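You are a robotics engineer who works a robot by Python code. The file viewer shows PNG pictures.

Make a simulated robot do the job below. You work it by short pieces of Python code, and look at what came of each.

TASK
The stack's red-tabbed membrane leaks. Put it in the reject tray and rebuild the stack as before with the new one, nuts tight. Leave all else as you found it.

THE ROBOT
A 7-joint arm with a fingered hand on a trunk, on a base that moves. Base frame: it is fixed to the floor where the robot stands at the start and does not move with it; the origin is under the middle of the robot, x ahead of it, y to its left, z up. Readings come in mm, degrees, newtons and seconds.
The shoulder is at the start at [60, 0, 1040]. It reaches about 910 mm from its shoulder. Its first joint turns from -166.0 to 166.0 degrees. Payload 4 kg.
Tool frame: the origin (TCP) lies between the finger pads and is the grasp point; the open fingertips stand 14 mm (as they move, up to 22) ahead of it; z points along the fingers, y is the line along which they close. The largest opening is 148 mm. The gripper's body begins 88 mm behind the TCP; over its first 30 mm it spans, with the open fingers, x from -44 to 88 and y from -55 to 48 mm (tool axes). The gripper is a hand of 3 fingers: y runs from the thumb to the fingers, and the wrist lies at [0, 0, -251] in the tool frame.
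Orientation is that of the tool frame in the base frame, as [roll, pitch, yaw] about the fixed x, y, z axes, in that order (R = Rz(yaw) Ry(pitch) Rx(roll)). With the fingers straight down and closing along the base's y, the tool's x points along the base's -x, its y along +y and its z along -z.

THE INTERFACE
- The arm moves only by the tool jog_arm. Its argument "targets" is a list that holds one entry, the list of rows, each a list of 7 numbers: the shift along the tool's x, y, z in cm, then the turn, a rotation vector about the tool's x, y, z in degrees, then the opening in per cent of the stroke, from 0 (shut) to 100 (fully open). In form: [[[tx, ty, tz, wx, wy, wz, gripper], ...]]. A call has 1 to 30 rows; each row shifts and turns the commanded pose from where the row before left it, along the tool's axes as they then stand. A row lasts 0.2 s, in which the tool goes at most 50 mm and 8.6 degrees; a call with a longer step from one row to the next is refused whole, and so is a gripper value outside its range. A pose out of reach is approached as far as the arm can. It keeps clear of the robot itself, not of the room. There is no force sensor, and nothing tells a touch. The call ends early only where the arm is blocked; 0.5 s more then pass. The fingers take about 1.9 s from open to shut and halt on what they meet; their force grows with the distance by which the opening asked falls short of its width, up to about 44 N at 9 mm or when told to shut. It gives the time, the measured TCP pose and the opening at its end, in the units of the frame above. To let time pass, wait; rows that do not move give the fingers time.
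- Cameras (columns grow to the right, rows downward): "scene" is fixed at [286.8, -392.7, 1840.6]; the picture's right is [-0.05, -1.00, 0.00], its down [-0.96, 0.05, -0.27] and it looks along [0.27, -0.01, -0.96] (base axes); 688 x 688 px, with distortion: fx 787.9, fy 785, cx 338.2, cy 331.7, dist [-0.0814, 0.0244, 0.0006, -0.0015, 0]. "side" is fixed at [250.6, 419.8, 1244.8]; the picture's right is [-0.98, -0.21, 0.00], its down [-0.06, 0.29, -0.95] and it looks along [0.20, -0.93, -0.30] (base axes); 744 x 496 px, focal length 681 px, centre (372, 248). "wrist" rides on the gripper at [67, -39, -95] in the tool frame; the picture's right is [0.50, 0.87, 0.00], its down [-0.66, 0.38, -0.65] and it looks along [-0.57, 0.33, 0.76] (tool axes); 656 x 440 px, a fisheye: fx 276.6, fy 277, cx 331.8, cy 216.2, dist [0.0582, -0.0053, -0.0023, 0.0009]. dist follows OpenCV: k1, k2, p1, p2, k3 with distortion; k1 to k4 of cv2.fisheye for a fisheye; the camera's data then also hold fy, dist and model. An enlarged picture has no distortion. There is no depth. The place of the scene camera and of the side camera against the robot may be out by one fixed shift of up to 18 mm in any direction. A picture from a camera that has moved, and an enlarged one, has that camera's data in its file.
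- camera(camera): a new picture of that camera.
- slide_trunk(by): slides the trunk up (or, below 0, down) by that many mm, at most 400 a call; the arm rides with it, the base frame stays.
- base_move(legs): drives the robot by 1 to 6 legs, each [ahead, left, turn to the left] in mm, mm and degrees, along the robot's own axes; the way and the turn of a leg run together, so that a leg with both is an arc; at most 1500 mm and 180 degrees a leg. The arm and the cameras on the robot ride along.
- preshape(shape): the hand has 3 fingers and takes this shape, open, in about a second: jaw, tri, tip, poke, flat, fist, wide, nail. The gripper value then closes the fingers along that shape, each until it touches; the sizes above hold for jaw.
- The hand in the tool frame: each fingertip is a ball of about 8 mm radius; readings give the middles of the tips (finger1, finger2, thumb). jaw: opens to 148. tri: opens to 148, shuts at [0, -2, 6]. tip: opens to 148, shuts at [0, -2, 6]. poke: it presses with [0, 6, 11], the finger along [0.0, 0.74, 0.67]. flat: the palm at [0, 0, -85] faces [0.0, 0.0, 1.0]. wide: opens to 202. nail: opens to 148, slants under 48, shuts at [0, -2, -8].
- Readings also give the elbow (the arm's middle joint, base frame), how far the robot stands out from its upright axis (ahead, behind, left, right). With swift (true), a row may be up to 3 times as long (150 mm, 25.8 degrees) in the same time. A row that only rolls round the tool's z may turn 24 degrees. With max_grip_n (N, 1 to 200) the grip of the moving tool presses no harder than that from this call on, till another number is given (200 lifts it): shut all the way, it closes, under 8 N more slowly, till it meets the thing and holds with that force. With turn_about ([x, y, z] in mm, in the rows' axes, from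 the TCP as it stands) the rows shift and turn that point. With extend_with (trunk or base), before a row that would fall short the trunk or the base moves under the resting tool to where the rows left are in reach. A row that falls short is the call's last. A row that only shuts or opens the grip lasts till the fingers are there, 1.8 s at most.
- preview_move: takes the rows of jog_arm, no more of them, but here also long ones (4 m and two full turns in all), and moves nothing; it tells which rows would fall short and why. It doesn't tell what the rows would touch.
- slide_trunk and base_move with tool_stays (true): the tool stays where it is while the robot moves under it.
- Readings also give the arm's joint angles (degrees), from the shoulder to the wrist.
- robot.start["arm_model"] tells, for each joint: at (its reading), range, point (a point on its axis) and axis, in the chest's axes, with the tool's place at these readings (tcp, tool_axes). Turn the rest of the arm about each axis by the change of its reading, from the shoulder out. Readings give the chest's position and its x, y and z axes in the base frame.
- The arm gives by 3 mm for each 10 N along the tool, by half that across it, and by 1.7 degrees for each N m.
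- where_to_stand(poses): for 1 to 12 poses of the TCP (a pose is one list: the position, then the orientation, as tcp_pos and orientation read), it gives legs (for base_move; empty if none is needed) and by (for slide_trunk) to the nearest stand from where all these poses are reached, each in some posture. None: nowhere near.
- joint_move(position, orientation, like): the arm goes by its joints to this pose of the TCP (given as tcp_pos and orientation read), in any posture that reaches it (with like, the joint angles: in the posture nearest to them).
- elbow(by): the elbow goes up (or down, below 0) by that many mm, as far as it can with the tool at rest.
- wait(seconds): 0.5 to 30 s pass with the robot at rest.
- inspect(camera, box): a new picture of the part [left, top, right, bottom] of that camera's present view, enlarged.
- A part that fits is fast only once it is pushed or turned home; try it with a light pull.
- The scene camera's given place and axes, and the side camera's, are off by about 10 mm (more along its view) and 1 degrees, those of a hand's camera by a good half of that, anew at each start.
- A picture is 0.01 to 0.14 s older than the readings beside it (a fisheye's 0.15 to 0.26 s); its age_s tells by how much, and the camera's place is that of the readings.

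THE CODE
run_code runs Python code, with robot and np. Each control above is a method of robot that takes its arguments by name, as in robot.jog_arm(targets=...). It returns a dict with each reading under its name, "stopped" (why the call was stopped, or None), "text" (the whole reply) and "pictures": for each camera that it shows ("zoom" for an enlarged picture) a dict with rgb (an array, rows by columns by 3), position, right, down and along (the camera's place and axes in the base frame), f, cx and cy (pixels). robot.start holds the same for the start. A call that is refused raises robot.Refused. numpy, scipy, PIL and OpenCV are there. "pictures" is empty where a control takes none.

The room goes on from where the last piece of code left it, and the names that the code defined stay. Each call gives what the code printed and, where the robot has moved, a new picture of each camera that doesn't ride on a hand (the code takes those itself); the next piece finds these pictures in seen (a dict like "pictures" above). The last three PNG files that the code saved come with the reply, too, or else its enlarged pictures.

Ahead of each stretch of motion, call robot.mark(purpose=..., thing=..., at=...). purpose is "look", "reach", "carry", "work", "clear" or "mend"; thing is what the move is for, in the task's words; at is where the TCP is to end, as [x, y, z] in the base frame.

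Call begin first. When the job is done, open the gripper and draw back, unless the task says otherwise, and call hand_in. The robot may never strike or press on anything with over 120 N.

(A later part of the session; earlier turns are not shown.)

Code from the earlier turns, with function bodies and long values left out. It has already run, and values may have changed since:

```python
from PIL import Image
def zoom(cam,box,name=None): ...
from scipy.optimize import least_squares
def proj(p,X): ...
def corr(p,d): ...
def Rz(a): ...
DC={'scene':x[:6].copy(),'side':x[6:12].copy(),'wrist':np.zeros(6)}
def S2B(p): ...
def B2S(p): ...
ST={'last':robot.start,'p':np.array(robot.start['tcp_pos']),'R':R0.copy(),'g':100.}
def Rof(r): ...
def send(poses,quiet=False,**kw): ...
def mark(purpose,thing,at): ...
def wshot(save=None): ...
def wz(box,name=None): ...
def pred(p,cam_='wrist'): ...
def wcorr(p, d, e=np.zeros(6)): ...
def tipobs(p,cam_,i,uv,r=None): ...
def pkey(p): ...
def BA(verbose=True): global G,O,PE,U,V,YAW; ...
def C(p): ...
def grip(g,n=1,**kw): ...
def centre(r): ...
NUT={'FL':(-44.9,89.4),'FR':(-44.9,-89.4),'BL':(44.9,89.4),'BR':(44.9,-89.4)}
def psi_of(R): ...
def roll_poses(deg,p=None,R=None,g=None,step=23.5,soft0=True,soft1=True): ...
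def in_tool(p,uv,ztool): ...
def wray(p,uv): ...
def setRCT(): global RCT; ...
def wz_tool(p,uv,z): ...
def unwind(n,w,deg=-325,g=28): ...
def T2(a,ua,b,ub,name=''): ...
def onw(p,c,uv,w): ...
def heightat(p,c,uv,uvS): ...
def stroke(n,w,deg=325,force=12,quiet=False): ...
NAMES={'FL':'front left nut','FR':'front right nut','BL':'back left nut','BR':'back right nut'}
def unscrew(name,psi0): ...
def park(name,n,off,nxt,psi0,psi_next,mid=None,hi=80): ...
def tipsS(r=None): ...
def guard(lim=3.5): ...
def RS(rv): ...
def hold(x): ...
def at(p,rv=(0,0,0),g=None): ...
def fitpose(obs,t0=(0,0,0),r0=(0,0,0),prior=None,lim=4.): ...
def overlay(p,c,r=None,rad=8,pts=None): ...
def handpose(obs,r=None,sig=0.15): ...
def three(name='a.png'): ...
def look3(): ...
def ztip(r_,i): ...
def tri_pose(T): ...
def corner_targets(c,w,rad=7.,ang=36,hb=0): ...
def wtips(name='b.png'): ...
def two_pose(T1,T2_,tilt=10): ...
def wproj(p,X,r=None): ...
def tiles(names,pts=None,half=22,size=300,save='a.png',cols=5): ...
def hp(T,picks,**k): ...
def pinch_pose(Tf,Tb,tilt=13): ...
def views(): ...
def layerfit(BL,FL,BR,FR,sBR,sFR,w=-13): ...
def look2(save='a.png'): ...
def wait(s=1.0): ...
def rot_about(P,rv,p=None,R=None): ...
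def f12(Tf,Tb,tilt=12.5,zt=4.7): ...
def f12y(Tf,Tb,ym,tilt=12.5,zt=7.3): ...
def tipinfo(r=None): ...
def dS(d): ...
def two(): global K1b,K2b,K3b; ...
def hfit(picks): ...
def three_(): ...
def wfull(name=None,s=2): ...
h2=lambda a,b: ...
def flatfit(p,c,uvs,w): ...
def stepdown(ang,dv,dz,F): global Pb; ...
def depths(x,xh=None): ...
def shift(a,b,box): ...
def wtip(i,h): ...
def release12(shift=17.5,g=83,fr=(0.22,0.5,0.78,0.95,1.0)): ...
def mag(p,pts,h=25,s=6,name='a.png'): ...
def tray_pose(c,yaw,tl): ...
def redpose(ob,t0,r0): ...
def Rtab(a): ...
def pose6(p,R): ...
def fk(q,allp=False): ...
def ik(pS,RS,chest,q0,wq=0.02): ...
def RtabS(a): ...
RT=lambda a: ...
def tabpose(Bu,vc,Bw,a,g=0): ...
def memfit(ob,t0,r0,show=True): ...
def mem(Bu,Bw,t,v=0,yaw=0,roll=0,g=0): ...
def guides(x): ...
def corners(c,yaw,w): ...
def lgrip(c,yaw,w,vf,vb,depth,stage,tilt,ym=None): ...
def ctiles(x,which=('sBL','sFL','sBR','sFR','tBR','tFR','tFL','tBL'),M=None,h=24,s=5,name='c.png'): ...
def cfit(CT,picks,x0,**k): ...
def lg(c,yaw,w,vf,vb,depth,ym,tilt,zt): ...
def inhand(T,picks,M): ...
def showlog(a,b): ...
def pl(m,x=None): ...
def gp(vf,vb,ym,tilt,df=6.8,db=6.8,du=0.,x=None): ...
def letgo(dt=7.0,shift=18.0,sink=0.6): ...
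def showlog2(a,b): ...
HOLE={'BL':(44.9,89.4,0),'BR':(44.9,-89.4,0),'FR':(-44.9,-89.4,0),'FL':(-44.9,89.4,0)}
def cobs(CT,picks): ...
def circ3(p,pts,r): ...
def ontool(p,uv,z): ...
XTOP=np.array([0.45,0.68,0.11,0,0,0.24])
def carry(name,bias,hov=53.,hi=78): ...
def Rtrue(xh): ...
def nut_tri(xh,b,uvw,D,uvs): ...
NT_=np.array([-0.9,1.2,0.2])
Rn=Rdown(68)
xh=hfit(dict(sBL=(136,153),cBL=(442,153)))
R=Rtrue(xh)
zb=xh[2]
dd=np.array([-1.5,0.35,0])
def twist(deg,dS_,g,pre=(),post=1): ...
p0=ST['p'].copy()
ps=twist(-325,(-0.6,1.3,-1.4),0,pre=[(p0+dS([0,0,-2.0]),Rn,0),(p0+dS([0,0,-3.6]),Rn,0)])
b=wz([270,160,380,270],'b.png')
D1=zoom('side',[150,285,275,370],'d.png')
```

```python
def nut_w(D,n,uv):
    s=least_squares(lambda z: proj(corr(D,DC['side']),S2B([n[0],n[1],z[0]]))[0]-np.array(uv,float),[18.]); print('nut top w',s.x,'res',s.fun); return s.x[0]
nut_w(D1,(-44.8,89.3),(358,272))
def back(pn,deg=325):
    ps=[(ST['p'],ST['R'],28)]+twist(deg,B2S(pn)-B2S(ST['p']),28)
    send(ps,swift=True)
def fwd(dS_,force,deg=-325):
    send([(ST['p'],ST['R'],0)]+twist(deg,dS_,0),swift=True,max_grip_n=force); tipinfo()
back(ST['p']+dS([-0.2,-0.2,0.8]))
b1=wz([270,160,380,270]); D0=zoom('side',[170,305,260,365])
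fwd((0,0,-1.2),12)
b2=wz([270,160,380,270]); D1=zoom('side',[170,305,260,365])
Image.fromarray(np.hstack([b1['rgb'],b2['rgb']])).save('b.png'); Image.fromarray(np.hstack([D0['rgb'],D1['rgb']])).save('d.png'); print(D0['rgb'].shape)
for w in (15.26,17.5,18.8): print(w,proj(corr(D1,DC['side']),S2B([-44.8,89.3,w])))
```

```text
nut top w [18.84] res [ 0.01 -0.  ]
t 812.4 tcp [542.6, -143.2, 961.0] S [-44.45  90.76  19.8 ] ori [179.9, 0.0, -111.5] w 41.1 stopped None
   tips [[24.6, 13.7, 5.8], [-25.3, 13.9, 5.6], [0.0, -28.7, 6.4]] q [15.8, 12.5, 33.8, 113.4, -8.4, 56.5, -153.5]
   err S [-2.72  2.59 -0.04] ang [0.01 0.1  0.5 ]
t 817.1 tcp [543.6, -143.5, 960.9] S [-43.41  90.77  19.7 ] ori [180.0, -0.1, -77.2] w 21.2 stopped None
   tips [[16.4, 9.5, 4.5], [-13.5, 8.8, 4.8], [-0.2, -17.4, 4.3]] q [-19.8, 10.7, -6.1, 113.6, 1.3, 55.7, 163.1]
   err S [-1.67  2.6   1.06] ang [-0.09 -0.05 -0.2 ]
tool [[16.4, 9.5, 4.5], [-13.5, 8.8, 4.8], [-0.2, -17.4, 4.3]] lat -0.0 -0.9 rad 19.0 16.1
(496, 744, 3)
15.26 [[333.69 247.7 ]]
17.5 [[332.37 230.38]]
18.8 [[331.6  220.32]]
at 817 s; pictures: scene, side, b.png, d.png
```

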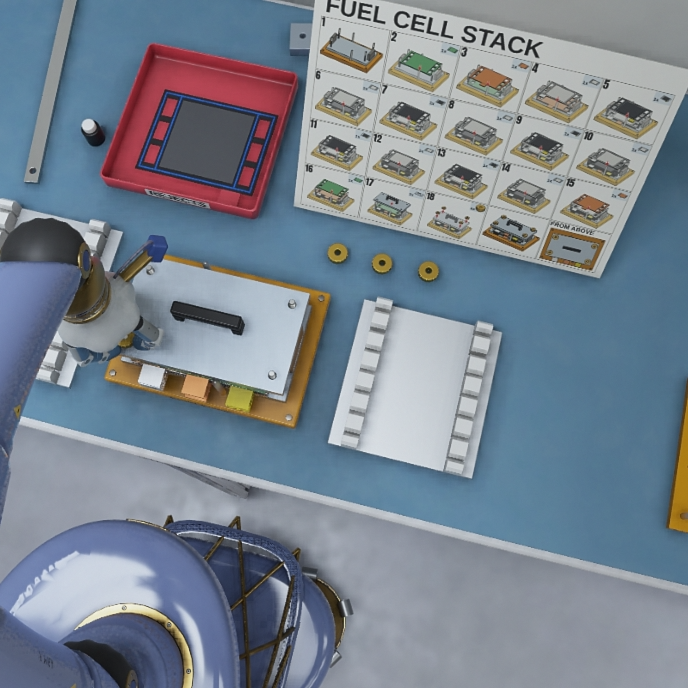

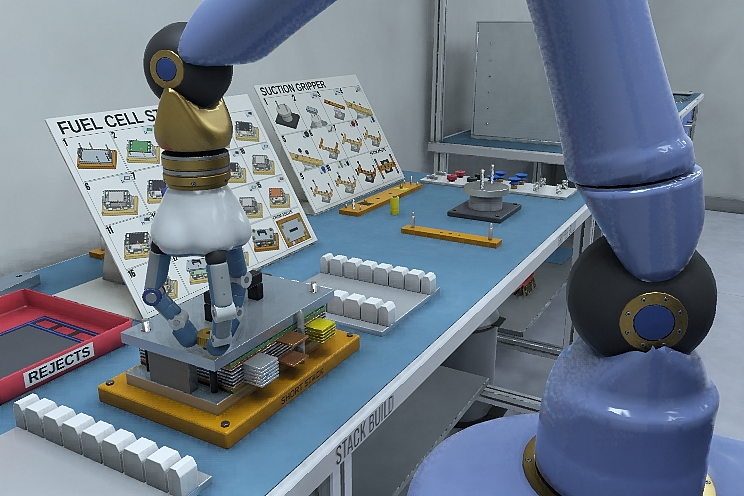

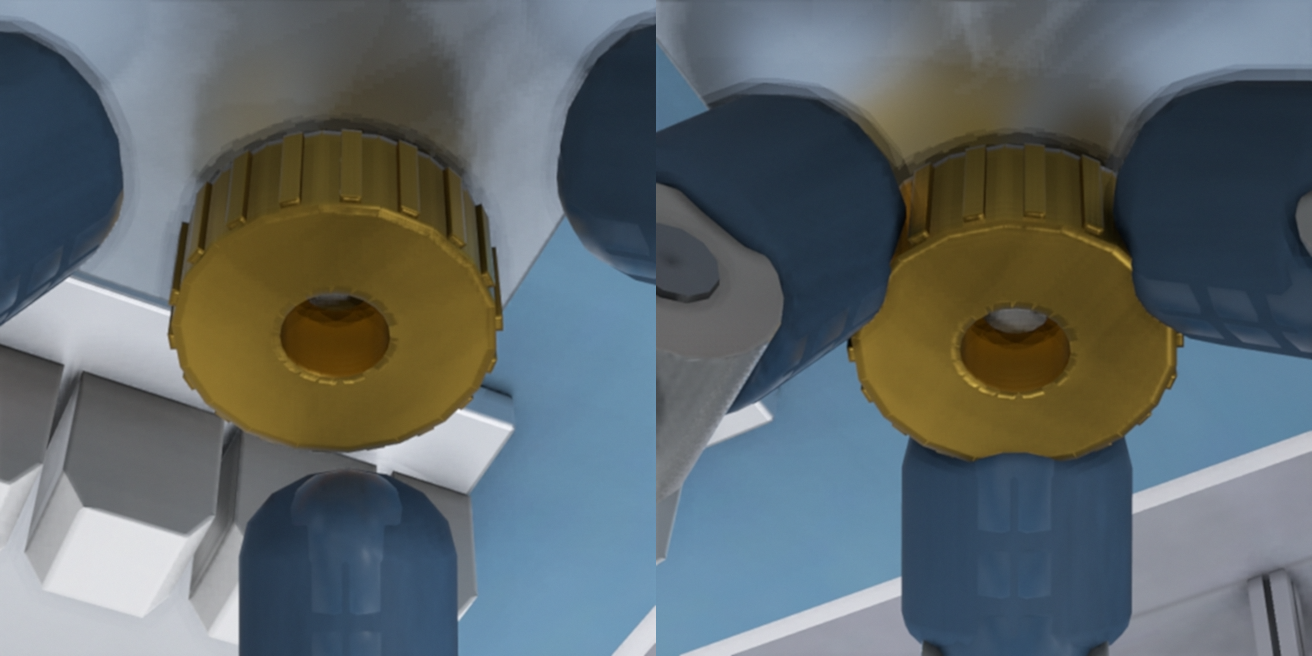

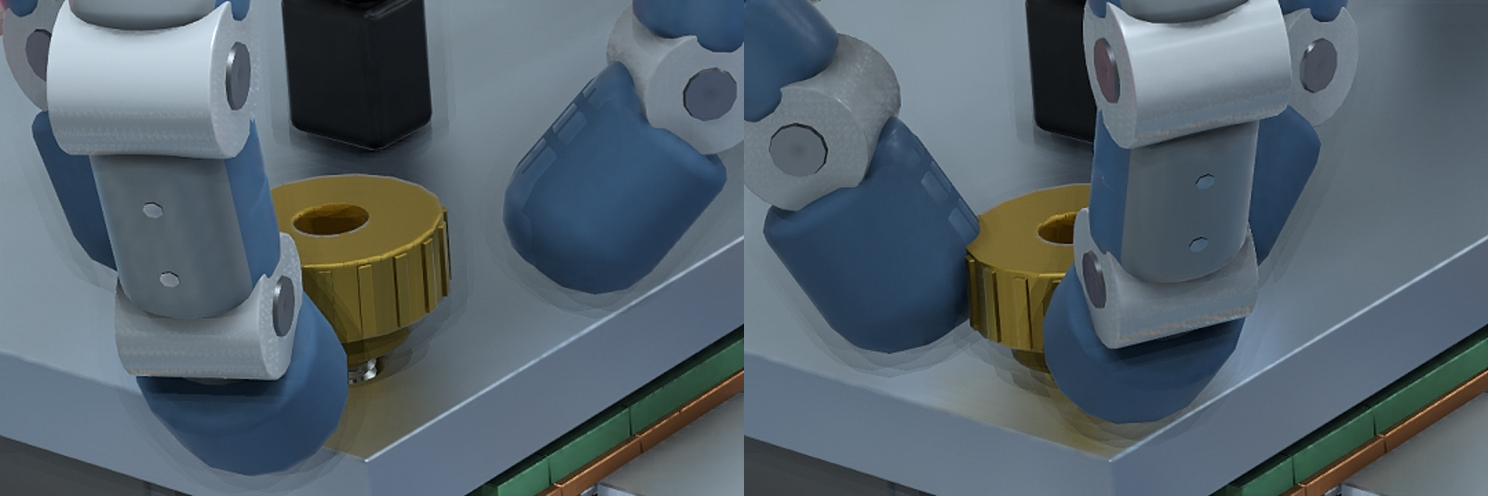

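```python
back(ST['p']+dS([0,-0.2,0.2]),335)
fwd((0,0,-1.0),14,-335)
b2=wz([270,160,380,270],'b.png'); D1=zoom('side',[170,305,260,365],'d.png'); print(ST['last']["joints allow a turn about the tool's z of"])
```

```text
t 821.9 tcp [543.6, -143.7, 959.3] S [-43.35  90.58  18.1 ] ori [180.0, 0.0, -101.8] w 41.2 stopped None
   tips [[25.0, 14.0, 5.9], [-24.3, 13.5, 6.4], [0.0, -29.2, 5.6]] q [17.3, 13.0, 35.6, 113.7, -9.1, 56.0, -162.6]
   err S [-1.62  2.6  -0.74] ang [-0.   0.   0.2]
t 826.7 tcp [543.5, -143.8, 958.5] S [-43.42  90.45  17.3 ] ori [-179.9, 0.0, -77.2] w 19.8 stopped None
   tips [[16.3, 9.2, 5.5], [-13.8, 9.2, 4.7], [0.5, -16.3, 5.9]] q [-20.0, 11.0, -6.4, 114.0, 1.5, 55.0, 163.0]
   err S [-1.68  2.48 -0.54] ang [ 0.05 -0.09 -0.2 ]
tool [[16.3, 9.2, 5.5], [-13.8, 9.2, 4.7], [0.5, -16.3, 5.9]] lat 0.2 -1.1 rad 18.7 16.6
[10.0, -360.0]
at 827 s; pictures: scene, side, b.png, d.png
```

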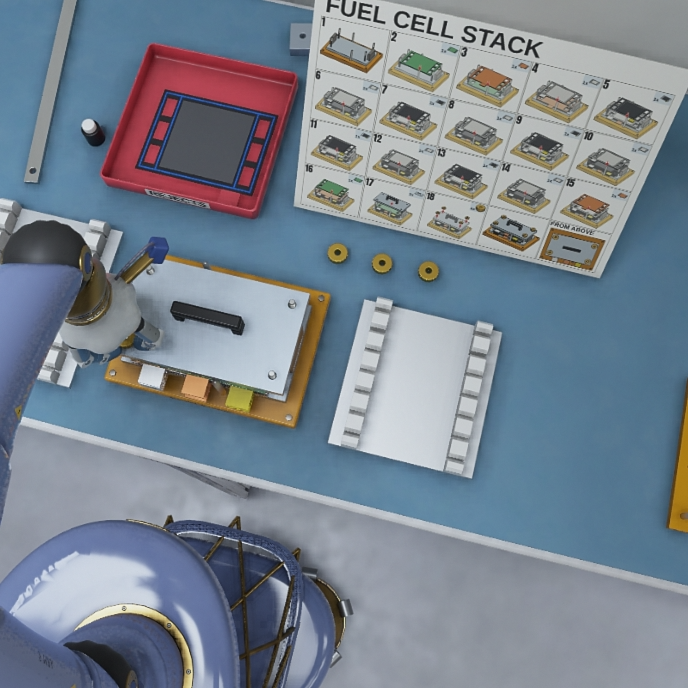

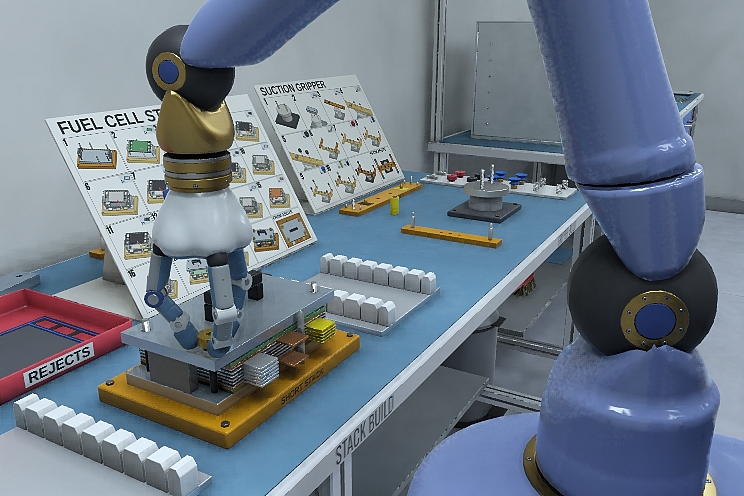

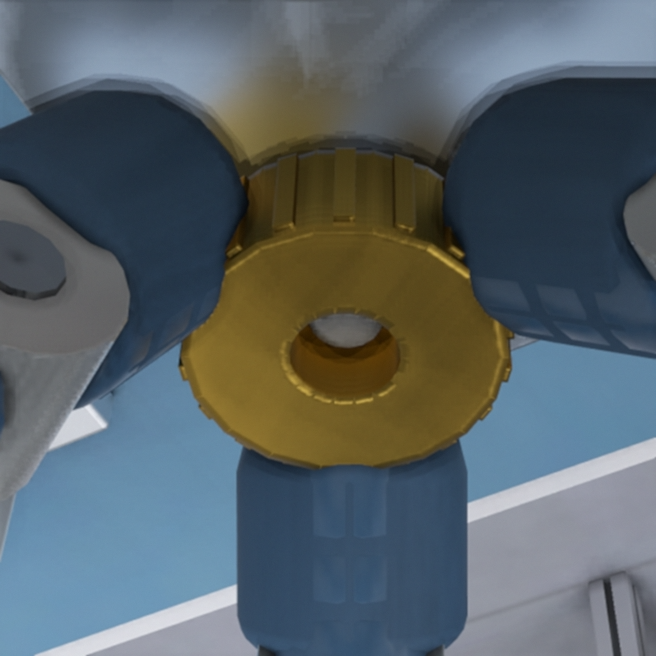

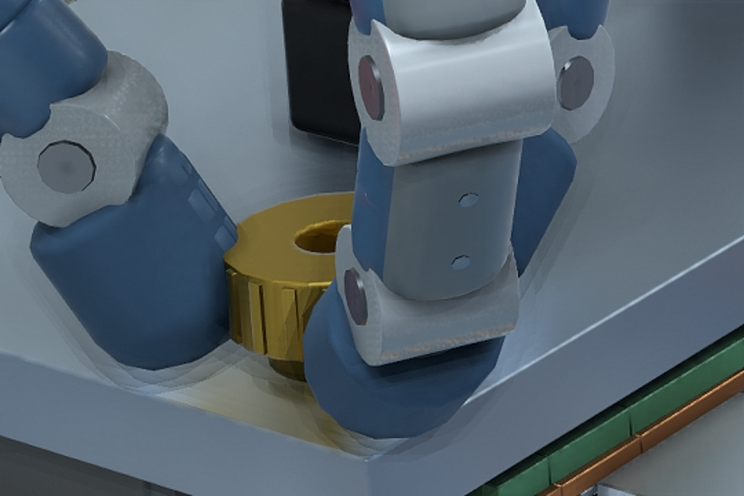

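```python
back(ST['p']+dS([0,-0.2,0.3]),354)
b1=wz([270,160,380,270])
fwd((0,0,-0.6),35,-358)
b2=wz([270,160,380,270]); D1=zoom('side',[170,305,260,365],'d.png'); print(ST['last']["joints allow a turn about the tool's z of"])
Image.fromarray(np.hstack([b1['rgb'],b2['rgb']])).save('b.png')
```

```text
t 832.0 tcp [545.1, -142.5, 956.9] S [-42.27  92.17  15.7 ] ori [-179.9, -0.2, -82.9] w 40.8 stopped None
   tips [[25.8, 13.3, 6.3], [-25.3, 14.2, 6.7], [0.0, -29.0, 5.9]] q [35.7, 18.7, 58.7, 113.9, -19.3, 57.6, -171.9]
   err S [-0.54  4.39 -2.44] ang [-0.14 -0.17  0.1 ]
t 836.9 tcp [544.1, -141.1, 955.7] S [-43.64  93.21  14.5 ] ori [-179.8, 0.2, -81.0] w 19.3 stopped None
   tips [[18.0, 9.0, 4.4], [-12.0, 7.4, 4.0], [0.1, -14.5, 5.9]] q [-12.2, 11.0, 2.5, 114.1, -0.4, 54.7, 168.9]
   err S [-1.9   5.44 -3.04] ang [ 0.27 -0.09 -0.  ]
tool [[18.0, 9.0, 4.4], [-12.0, 7.4, 4.0], [0.1, -14.5, 5.9]] lat 1.2 -0.4 rad 20.1 14.1
[0.0, -360.0]
at 837 s; pictures: scene, side, d.png, b.png
```

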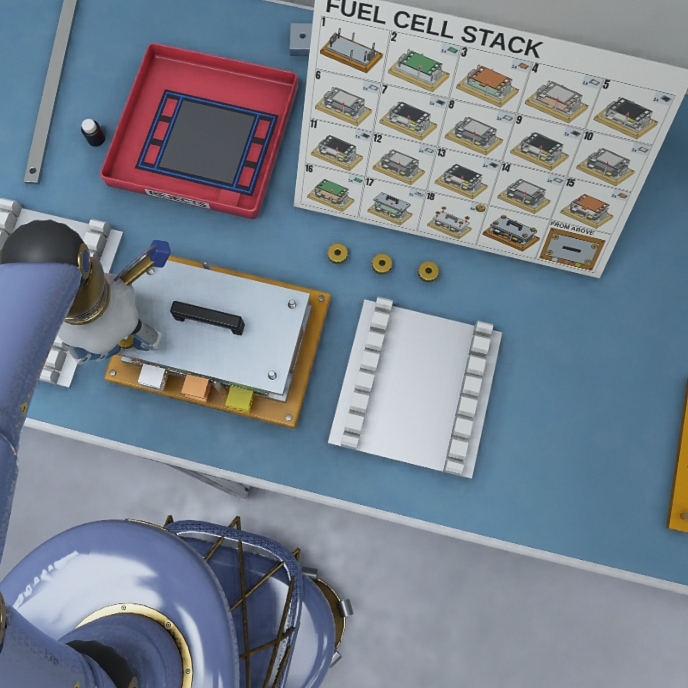

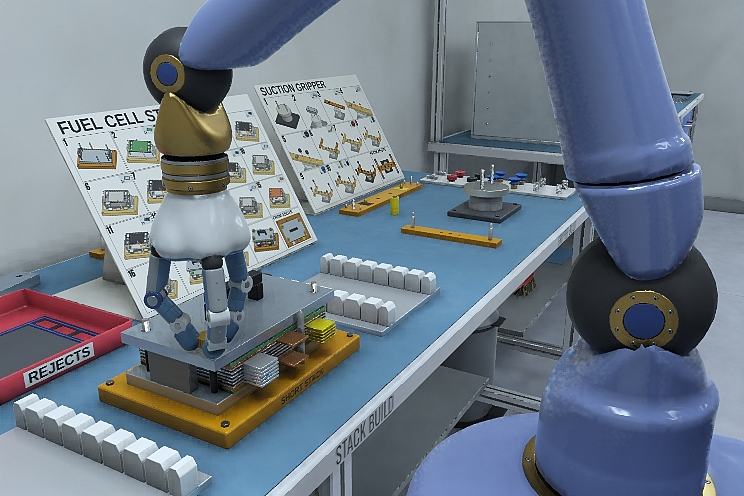

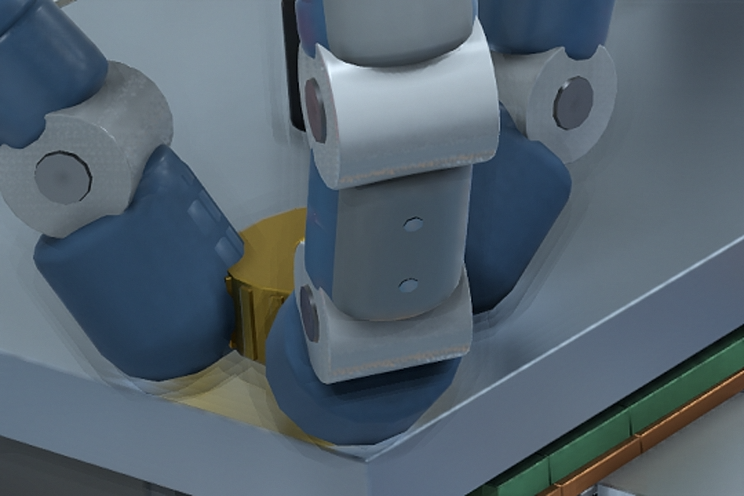

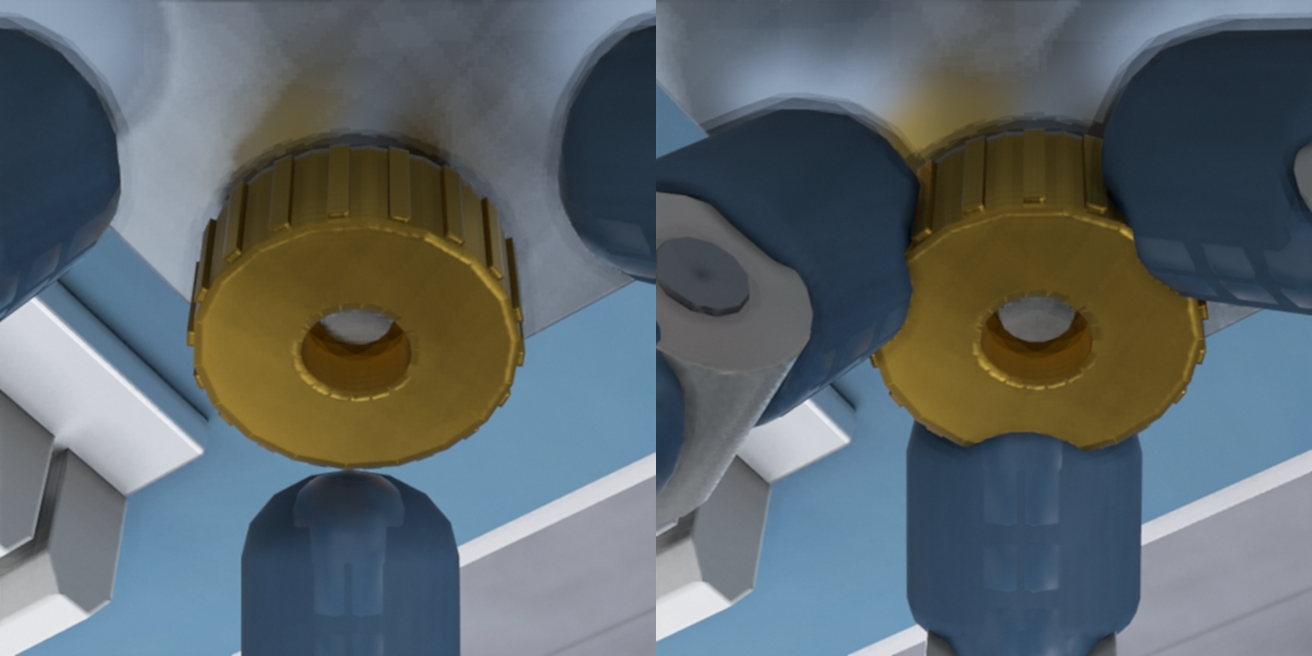

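```python
back(ST['p']+dS([0,-0.6,0.6]),150)
b1=wz([270,160,380,270]); D0=zoom('side',[170,305,260,365],'d.png')
mark('work',NAMES['FL']+' (tighten)',S2B([*NUT['FL'],17]))
send([(ST['p'],ST['R'],0)],max_grip_n=40); tipinfo()
b2=wz([270,160,380,270])
p0,R0=ST['p'].copy(),ST['R'].copy()
send([(p0,R0@Rz(a),0) for a in (6,14,22,30,38,46,50,50)]); tipinfo()
b3=wz([270,160,380,270])
Image.fromarray(np.hstack([b1['rgb'],b2['rgb'],b3['rgb']])).save('b.png')
```

```text
t 840.0 tcp [542.3, -144.0, 959.1] S [-44.51  89.91  17.9 ] ori [179.7, 0.0, 69.4] w 42.0 stopped None
   tips [[24.7, 14.0, 6.0], [-25.5, 14.1, 5.7], [-0.5, -29.3, 6.5]] q [5.6, 11.4, 21.9, 114.1, -5.1, 55.2, 22.4]
   err S [-2.77  2.74 -0.24] ang [-0.02 -0.3   0.4 ]
t 841.7 tcp [543.5, -144.0, 958.7] S [-43.36  90.26  17.5 ] ori [179.8, 0.0, 69.1] w 21.4 stopped None
   tips [[13.8, 9.2, 4.5], [-13.9, 8.9, 5.1], [-0.4, -16.6, 4.9]] q [5.4, 11.5, 21.8, 114.0, -5.2, 55.1, 22.8]
   err S [-1.62  3.09 -0.64] ang [-0.01 -0.2   0.1 ]
tool [[13.8, 9.2, 4.5], [-13.9, 8.9, 5.1], [-0.4, -16.6, 4.9]] lat -1.1 -0.8 rad 16.6 16.5
t 844.1 tcp [544.5, -144.2, 958.5] S [-42.34  90.37  17.3 ] ori [179.7, -0.1, 19.1] w 21.7 stopped None
   tips [[13.8, 9.2, 4.5], [-12.3, 8.7, 4.8], [0.0, -16.9, 3.5]] q [-0.6, 11.1, 15.1, 114.1, -3.8, 55.1, 71.6]
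   err S [-0.61  3.19 -0.84] ang [-0.18 -0.26  0.1 ]
tool [[13.8, 9.2, 4.5], [-12.3, 8.7, 4.8], [0.0, -16.9, 3.5]] lat -1.1 -1.4 rad 16.6 15.0
at 844 s; pictures: scene, side, d.png, b.png
```

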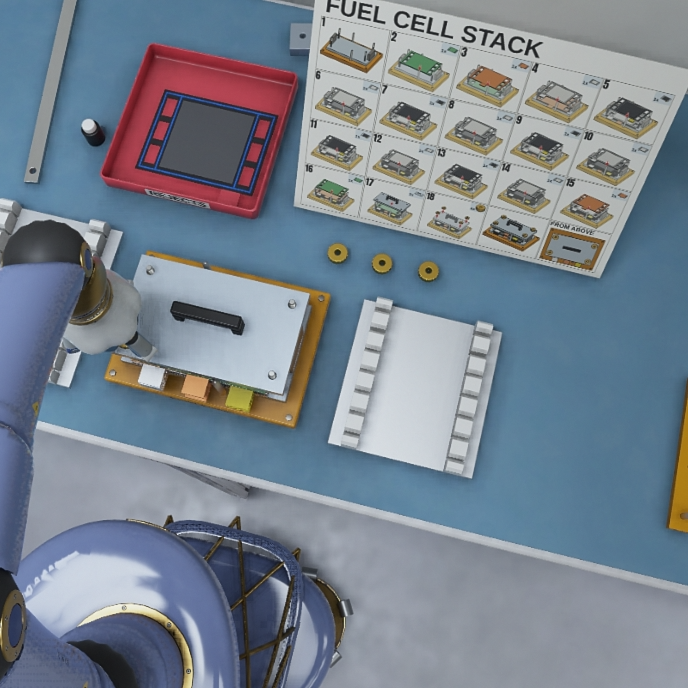

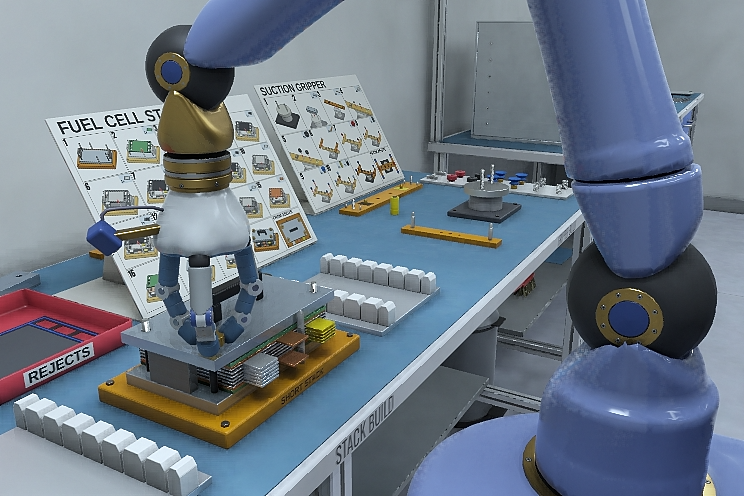

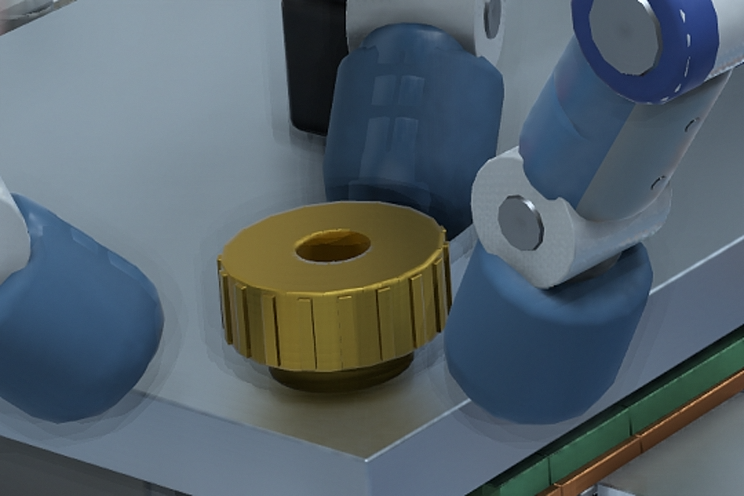

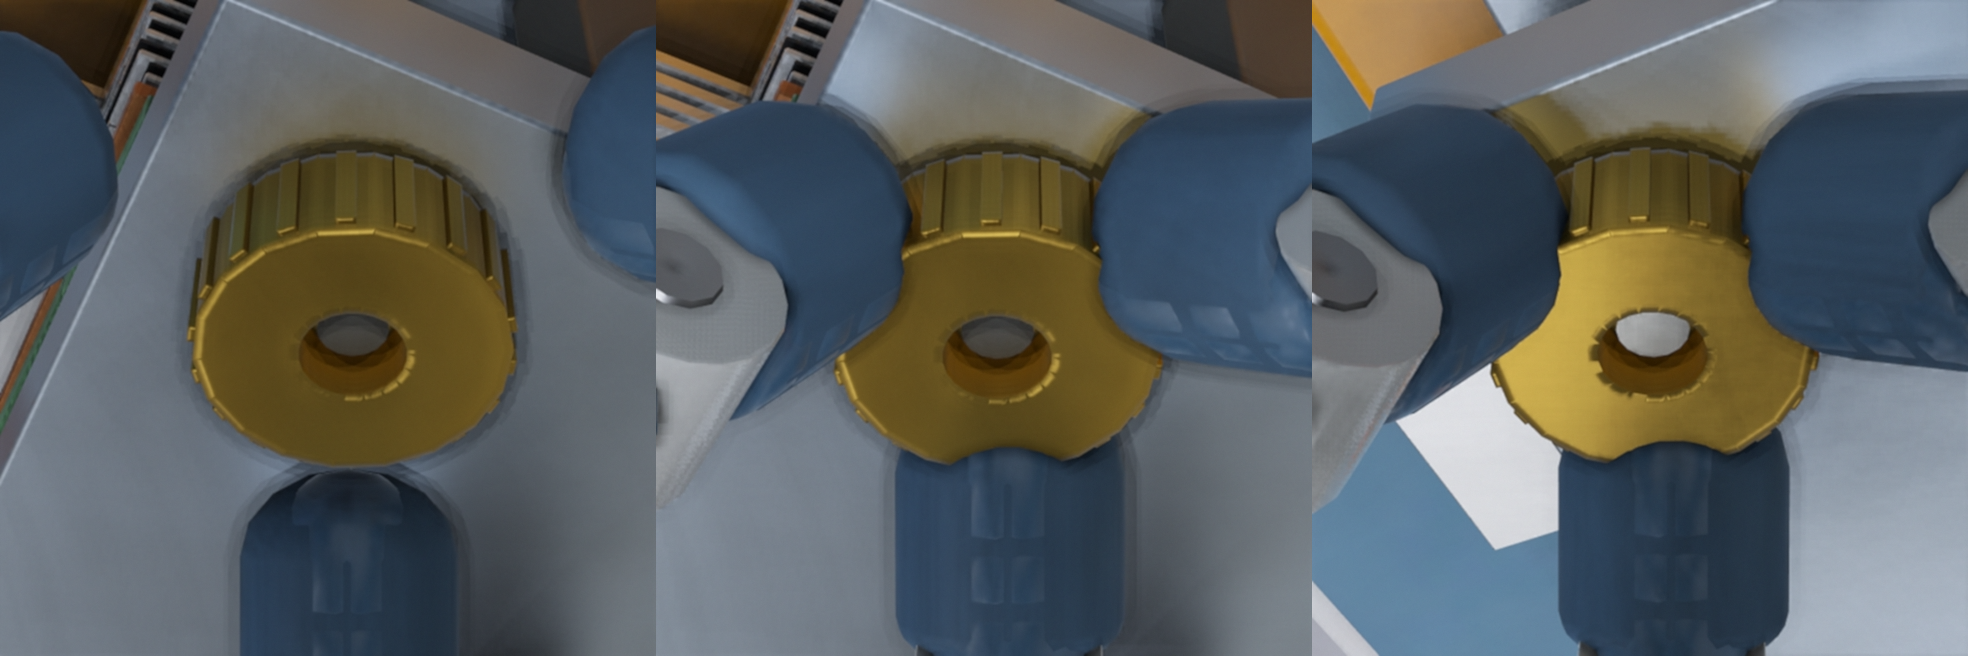

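```python
ims=[]
for k in range(2):
    p0,R0=ST['p'].copy(),ST['R'].copy()
    send([(p0,R0@Rz(a),0) for a in (7,15,23,30,30)]); tipinfo()
    ims.append(wz([270,160,380,270])['rgb'])
Image.fromarray(np.hstack(ims)).save('b.png'); D0=zoom('side',[170,305,260,365],'d.png')
```

```text
t 845.4 tcp [544.4, -144.0, 958.5] S [-42.5   90.53  17.3 ] ori [179.9, 0.2, -11.0] w 21.6 stopped None
   tips [[13.8, 9.2, 4.5], [-14.3, 9.5, 4.9], [-0.2, -15.6, 3.9]] q [-4.0, 11.2, 11.3, 113.7, -2.7, 55.5, 100.6]
   err S [-0.76  3.35 -0.84] ang [-0.12  0.19  0.  ]
tool [[13.8, 9.2, 4.5], [-14.3, 9.5, 4.9], [-0.2, -15.6, 3.9]] lat -1.1 -1.1 rad 16.6 17.1
t 846.6 tcp [544.4, -144.0, 958.2] S [-42.5   90.53  17.  ] ori [180.0, -0.3, -41.2] w 21.7 stopped None
   tips [[13.8, 9.2, 4.5], [-14.3, 9.5, 4.9], [-0.2, -15.6, 3.9]] q [-7.4, 10.9, 7.6, 114.1, -2.0, 54.9, 130.2]
   err S [-0.76  3.35 -1.14] ang [-0.12 -0.27 -0.2 ]
tool [[13.8, 9.2, 4.5], [-14.3, 9.5, 4.9], [-0.2, -15.6, 3.9]] lat -1.1 -1.1 rad 16.6 17.1
at 847 s; pictures: scene, side, b.png, d.png
```

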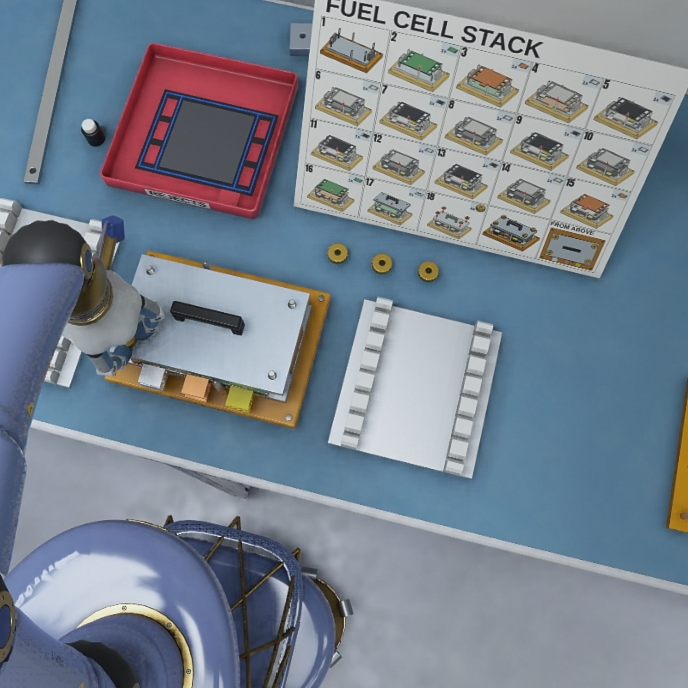

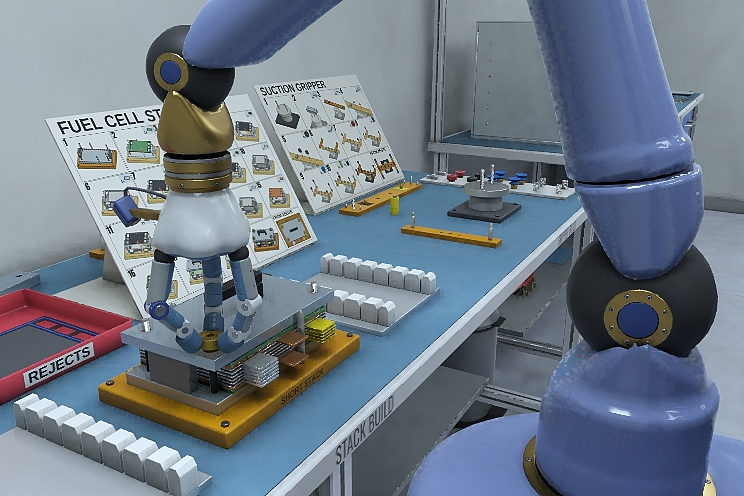

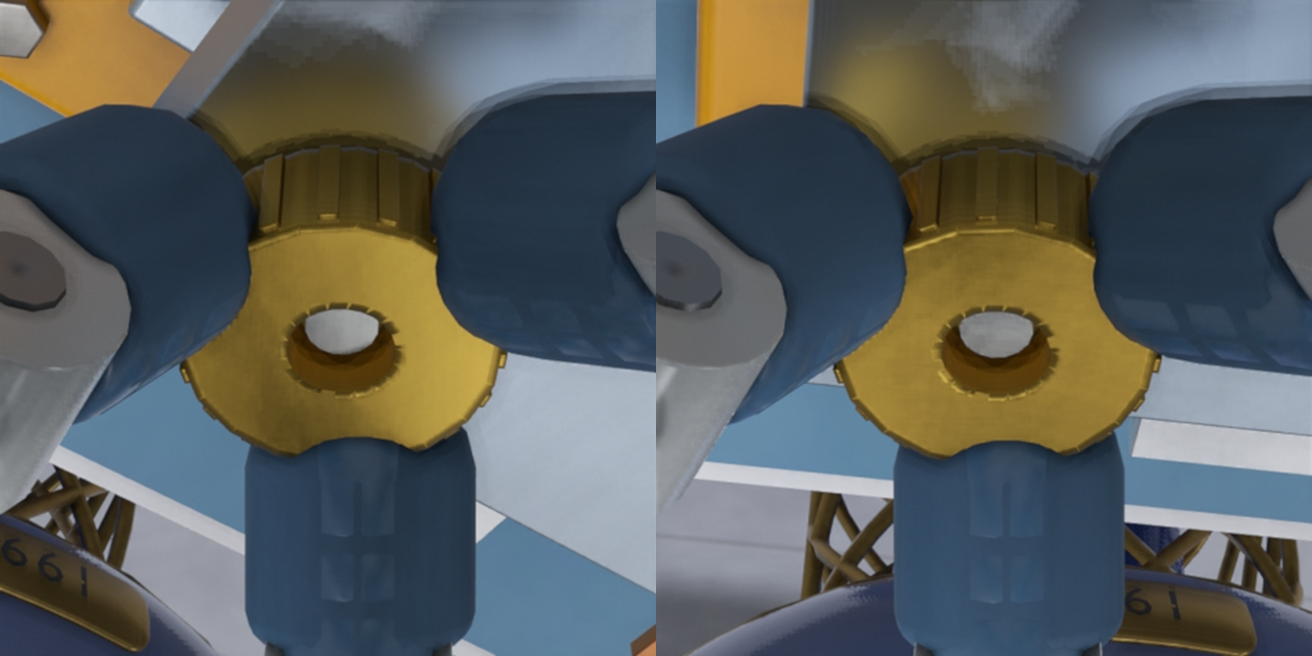

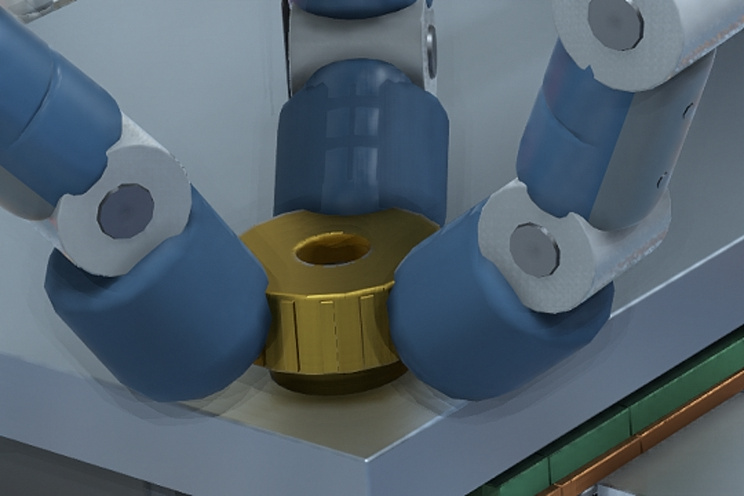

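```python
p0,R0=ST['p'].copy(),ST['R'].copy()
send([(p0,R0@Rz(a),0) for a in (7,15,23,30,30)]); tipinfo()
b=wz([270,160,380,270],'b.png'); D0=zoom('side',[170,305,260,365],'d.png')
```

```text
t 847.7 tcp [544.2, -143.8, 958.2] S [-42.75  90.66  17.  ] ori [179.9, -0.1, -71.0] w 21.7 stopped None
   tips [[13.8, 9.2, 4.5], [-14.3, 9.5, 4.9], [-0.1, -16.2, 3.7]] q [-10.6, 10.9, 4.0, 113.9, -1.1, 55.2, 159.0]
   err S [-1.01  3.49 -1.14] ang [-0.14  0.02 -0.  ]
tool [[13.8, 9.2, 4.5], [-14.3, 9.5, 4.9], [-0.1, -16.2, 3.7]] lat -1.1 -1.1 rad 16.6 17.1
at 848 s; pictures: scene, side, b.png, d.png
```

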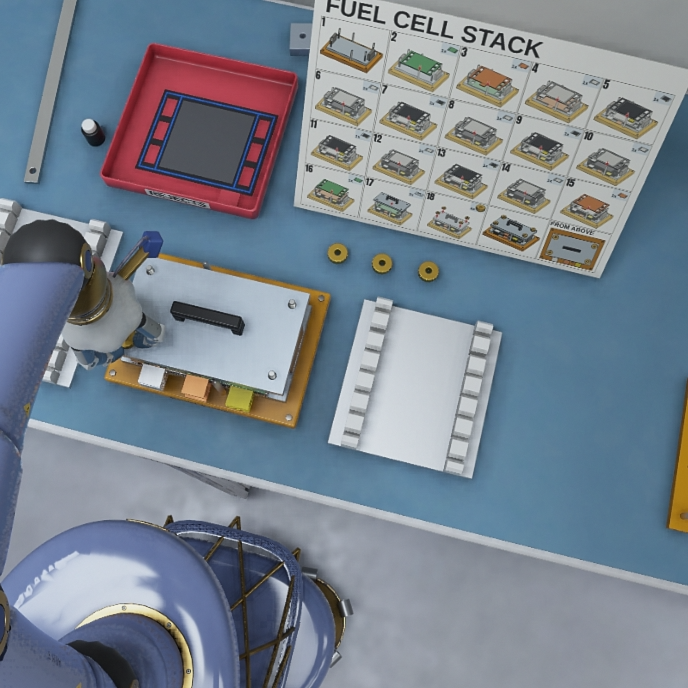

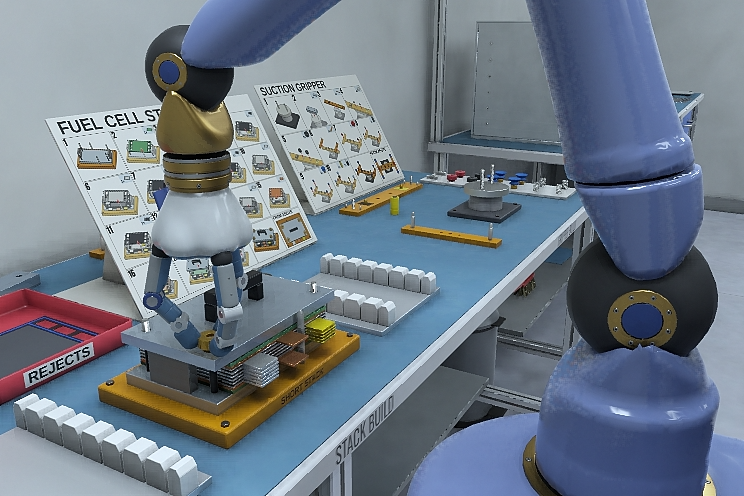

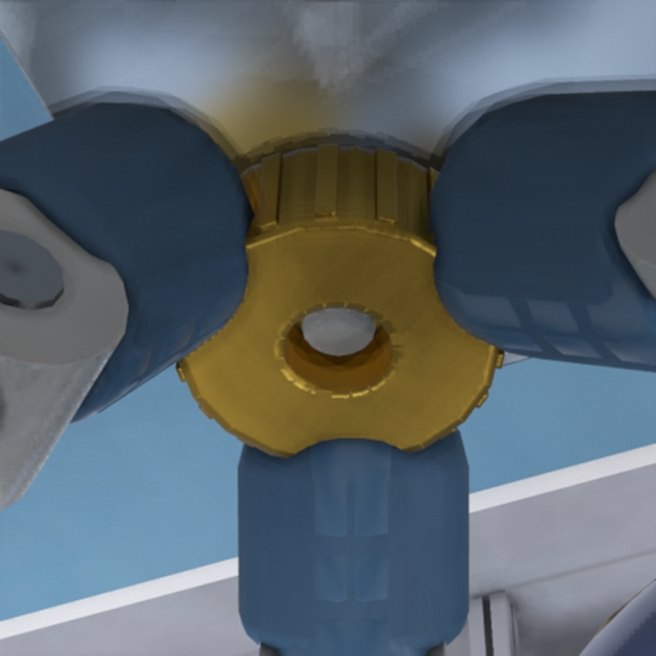

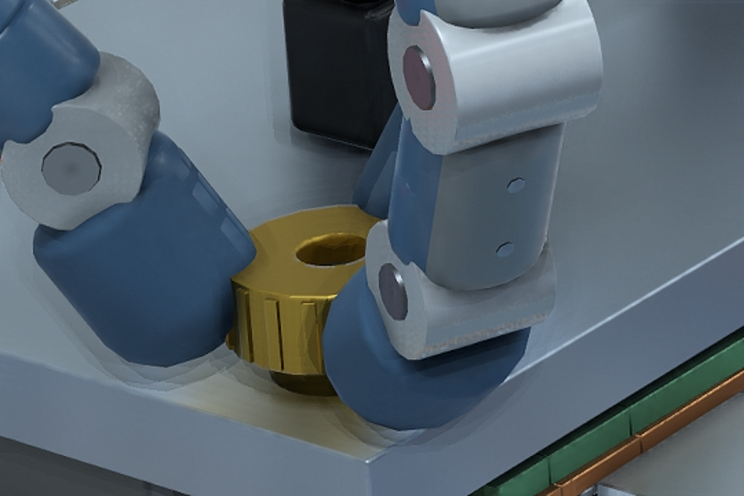

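```python
back(ST['p']+dS([0,0,0.0]),170)
D0=zoom('side',[185,320,245,360])
send([(ST['p'],ST['R'],0)],max_grip_n=40); tipinfo()
ims=[wz([270,160,380,270])['rgb']]
for k in range(2):
    p0,R0=ST['p'].copy(),ST['R'].copy()
    send([(p0,R0@Rz(a),0) for a in (7,15,23,30,30)]); tipinfo()
    ims.append(wz([270,160,380,270])['rgb'])
Image.fromarray(np.hstack(ims)).save('b.png'); D1=zoom('side',[185,320,245,360])
Image.fromarray(np.hstack([D0['rgb'],D1['rgb']])).save('d.png')
for w in (15.26,0.1): print(w,proj(corr(D1,DC['side']),S2B([-44.8,89.3,w])))
```

```text
t 851.5 tcp [543.1, -145.8, 959.5] S [-43.21  88.43  18.3 ] ori [179.7, 0.1, 98.8] w 42.4 stopped None
   tips [[25.2, 13.9, 5.3], [-24.9, 13.4, 5.6], [0.1, -28.2, 6.3]] q [9.7, 11.7, 26.6, 114.1, -6.4, 55.3, -5.8]
   err S [-1.47  1.25  0.16] ang [ 0.04 -0.31 -0.2 ]
t 853.0 tcp [542.5, -145.8, 959.4] S [-43.78  88.25  18.2 ] ori [179.7, 0.1, 98.7] w 20.3 stopped None
   tips [[15.4, 8.8, 5.7], [-15.0, 8.1, 4.9], [0.3, -15.9, 4.7]] q [9.8, 11.7, 26.6, 114.2, -6.4, 55.2, -5.9]
   err S [-2.05  1.07  0.06] ang [ 0.04 -0.31 -0.3 ]
tool [[15.4, 8.8, 5.7], [-15.0, 8.1, 4.9], [0.3, -15.9, 4.7]] lat 0.1 0.5 rad 17.7 17.0
t 854.2 tcp [541.1, -146.3, 957.5] S [-44.97  87.36  16.3 ] ori [179.9, 0.0, 69.2] w 20.3 stopped None
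   tips [[17.0, 7.2, 5.1], [-13.7, 9.3, 4.2], [-0.2, -14.9, 5.1]] q [6.1, 11.5, 22.3, 114.2, -5.4, 55.2, 22.6]
   err S [-3.24  0.18 -1.84] ang [-0.01 -0.1   0.2 ]
tool [[17.0, 7.2, 5.1], [-13.7, 9.3, 4.2], [-0.2, -14.9, 5.1]] lat 2.3 -1.2 rad 18.3 16.5
t 855.4 tcp [542.0, -145.6, 957.8] S [-44.32  88.29  16.6 ] ori [-179.9, -0.1, 39.3] w 20.3 stopped None
   tips [[16.2, 8.4, 5.0], [-14.1, 6.7, 4.0], [-0.2, -14.9, 5.1]] q [2.5, 11.3, 18.3, 114.1, -4.1, 55.2, 51.4]
   err S [-2.58  1.12 -1.54] ang [0.14 0.03 0.3 ]
tool [[16.2, 8.4, 5.0], [-14.1, 6.7, 4.0], [-0.2, -14.9, 5.1]] lat 0.8 1.2 rad 18.2 15.6
15.26 [[314.49 185.54]]
0.1 [[327.78 359.91]]
at 855 s; pictures: scene, side, b.png, d.png
```

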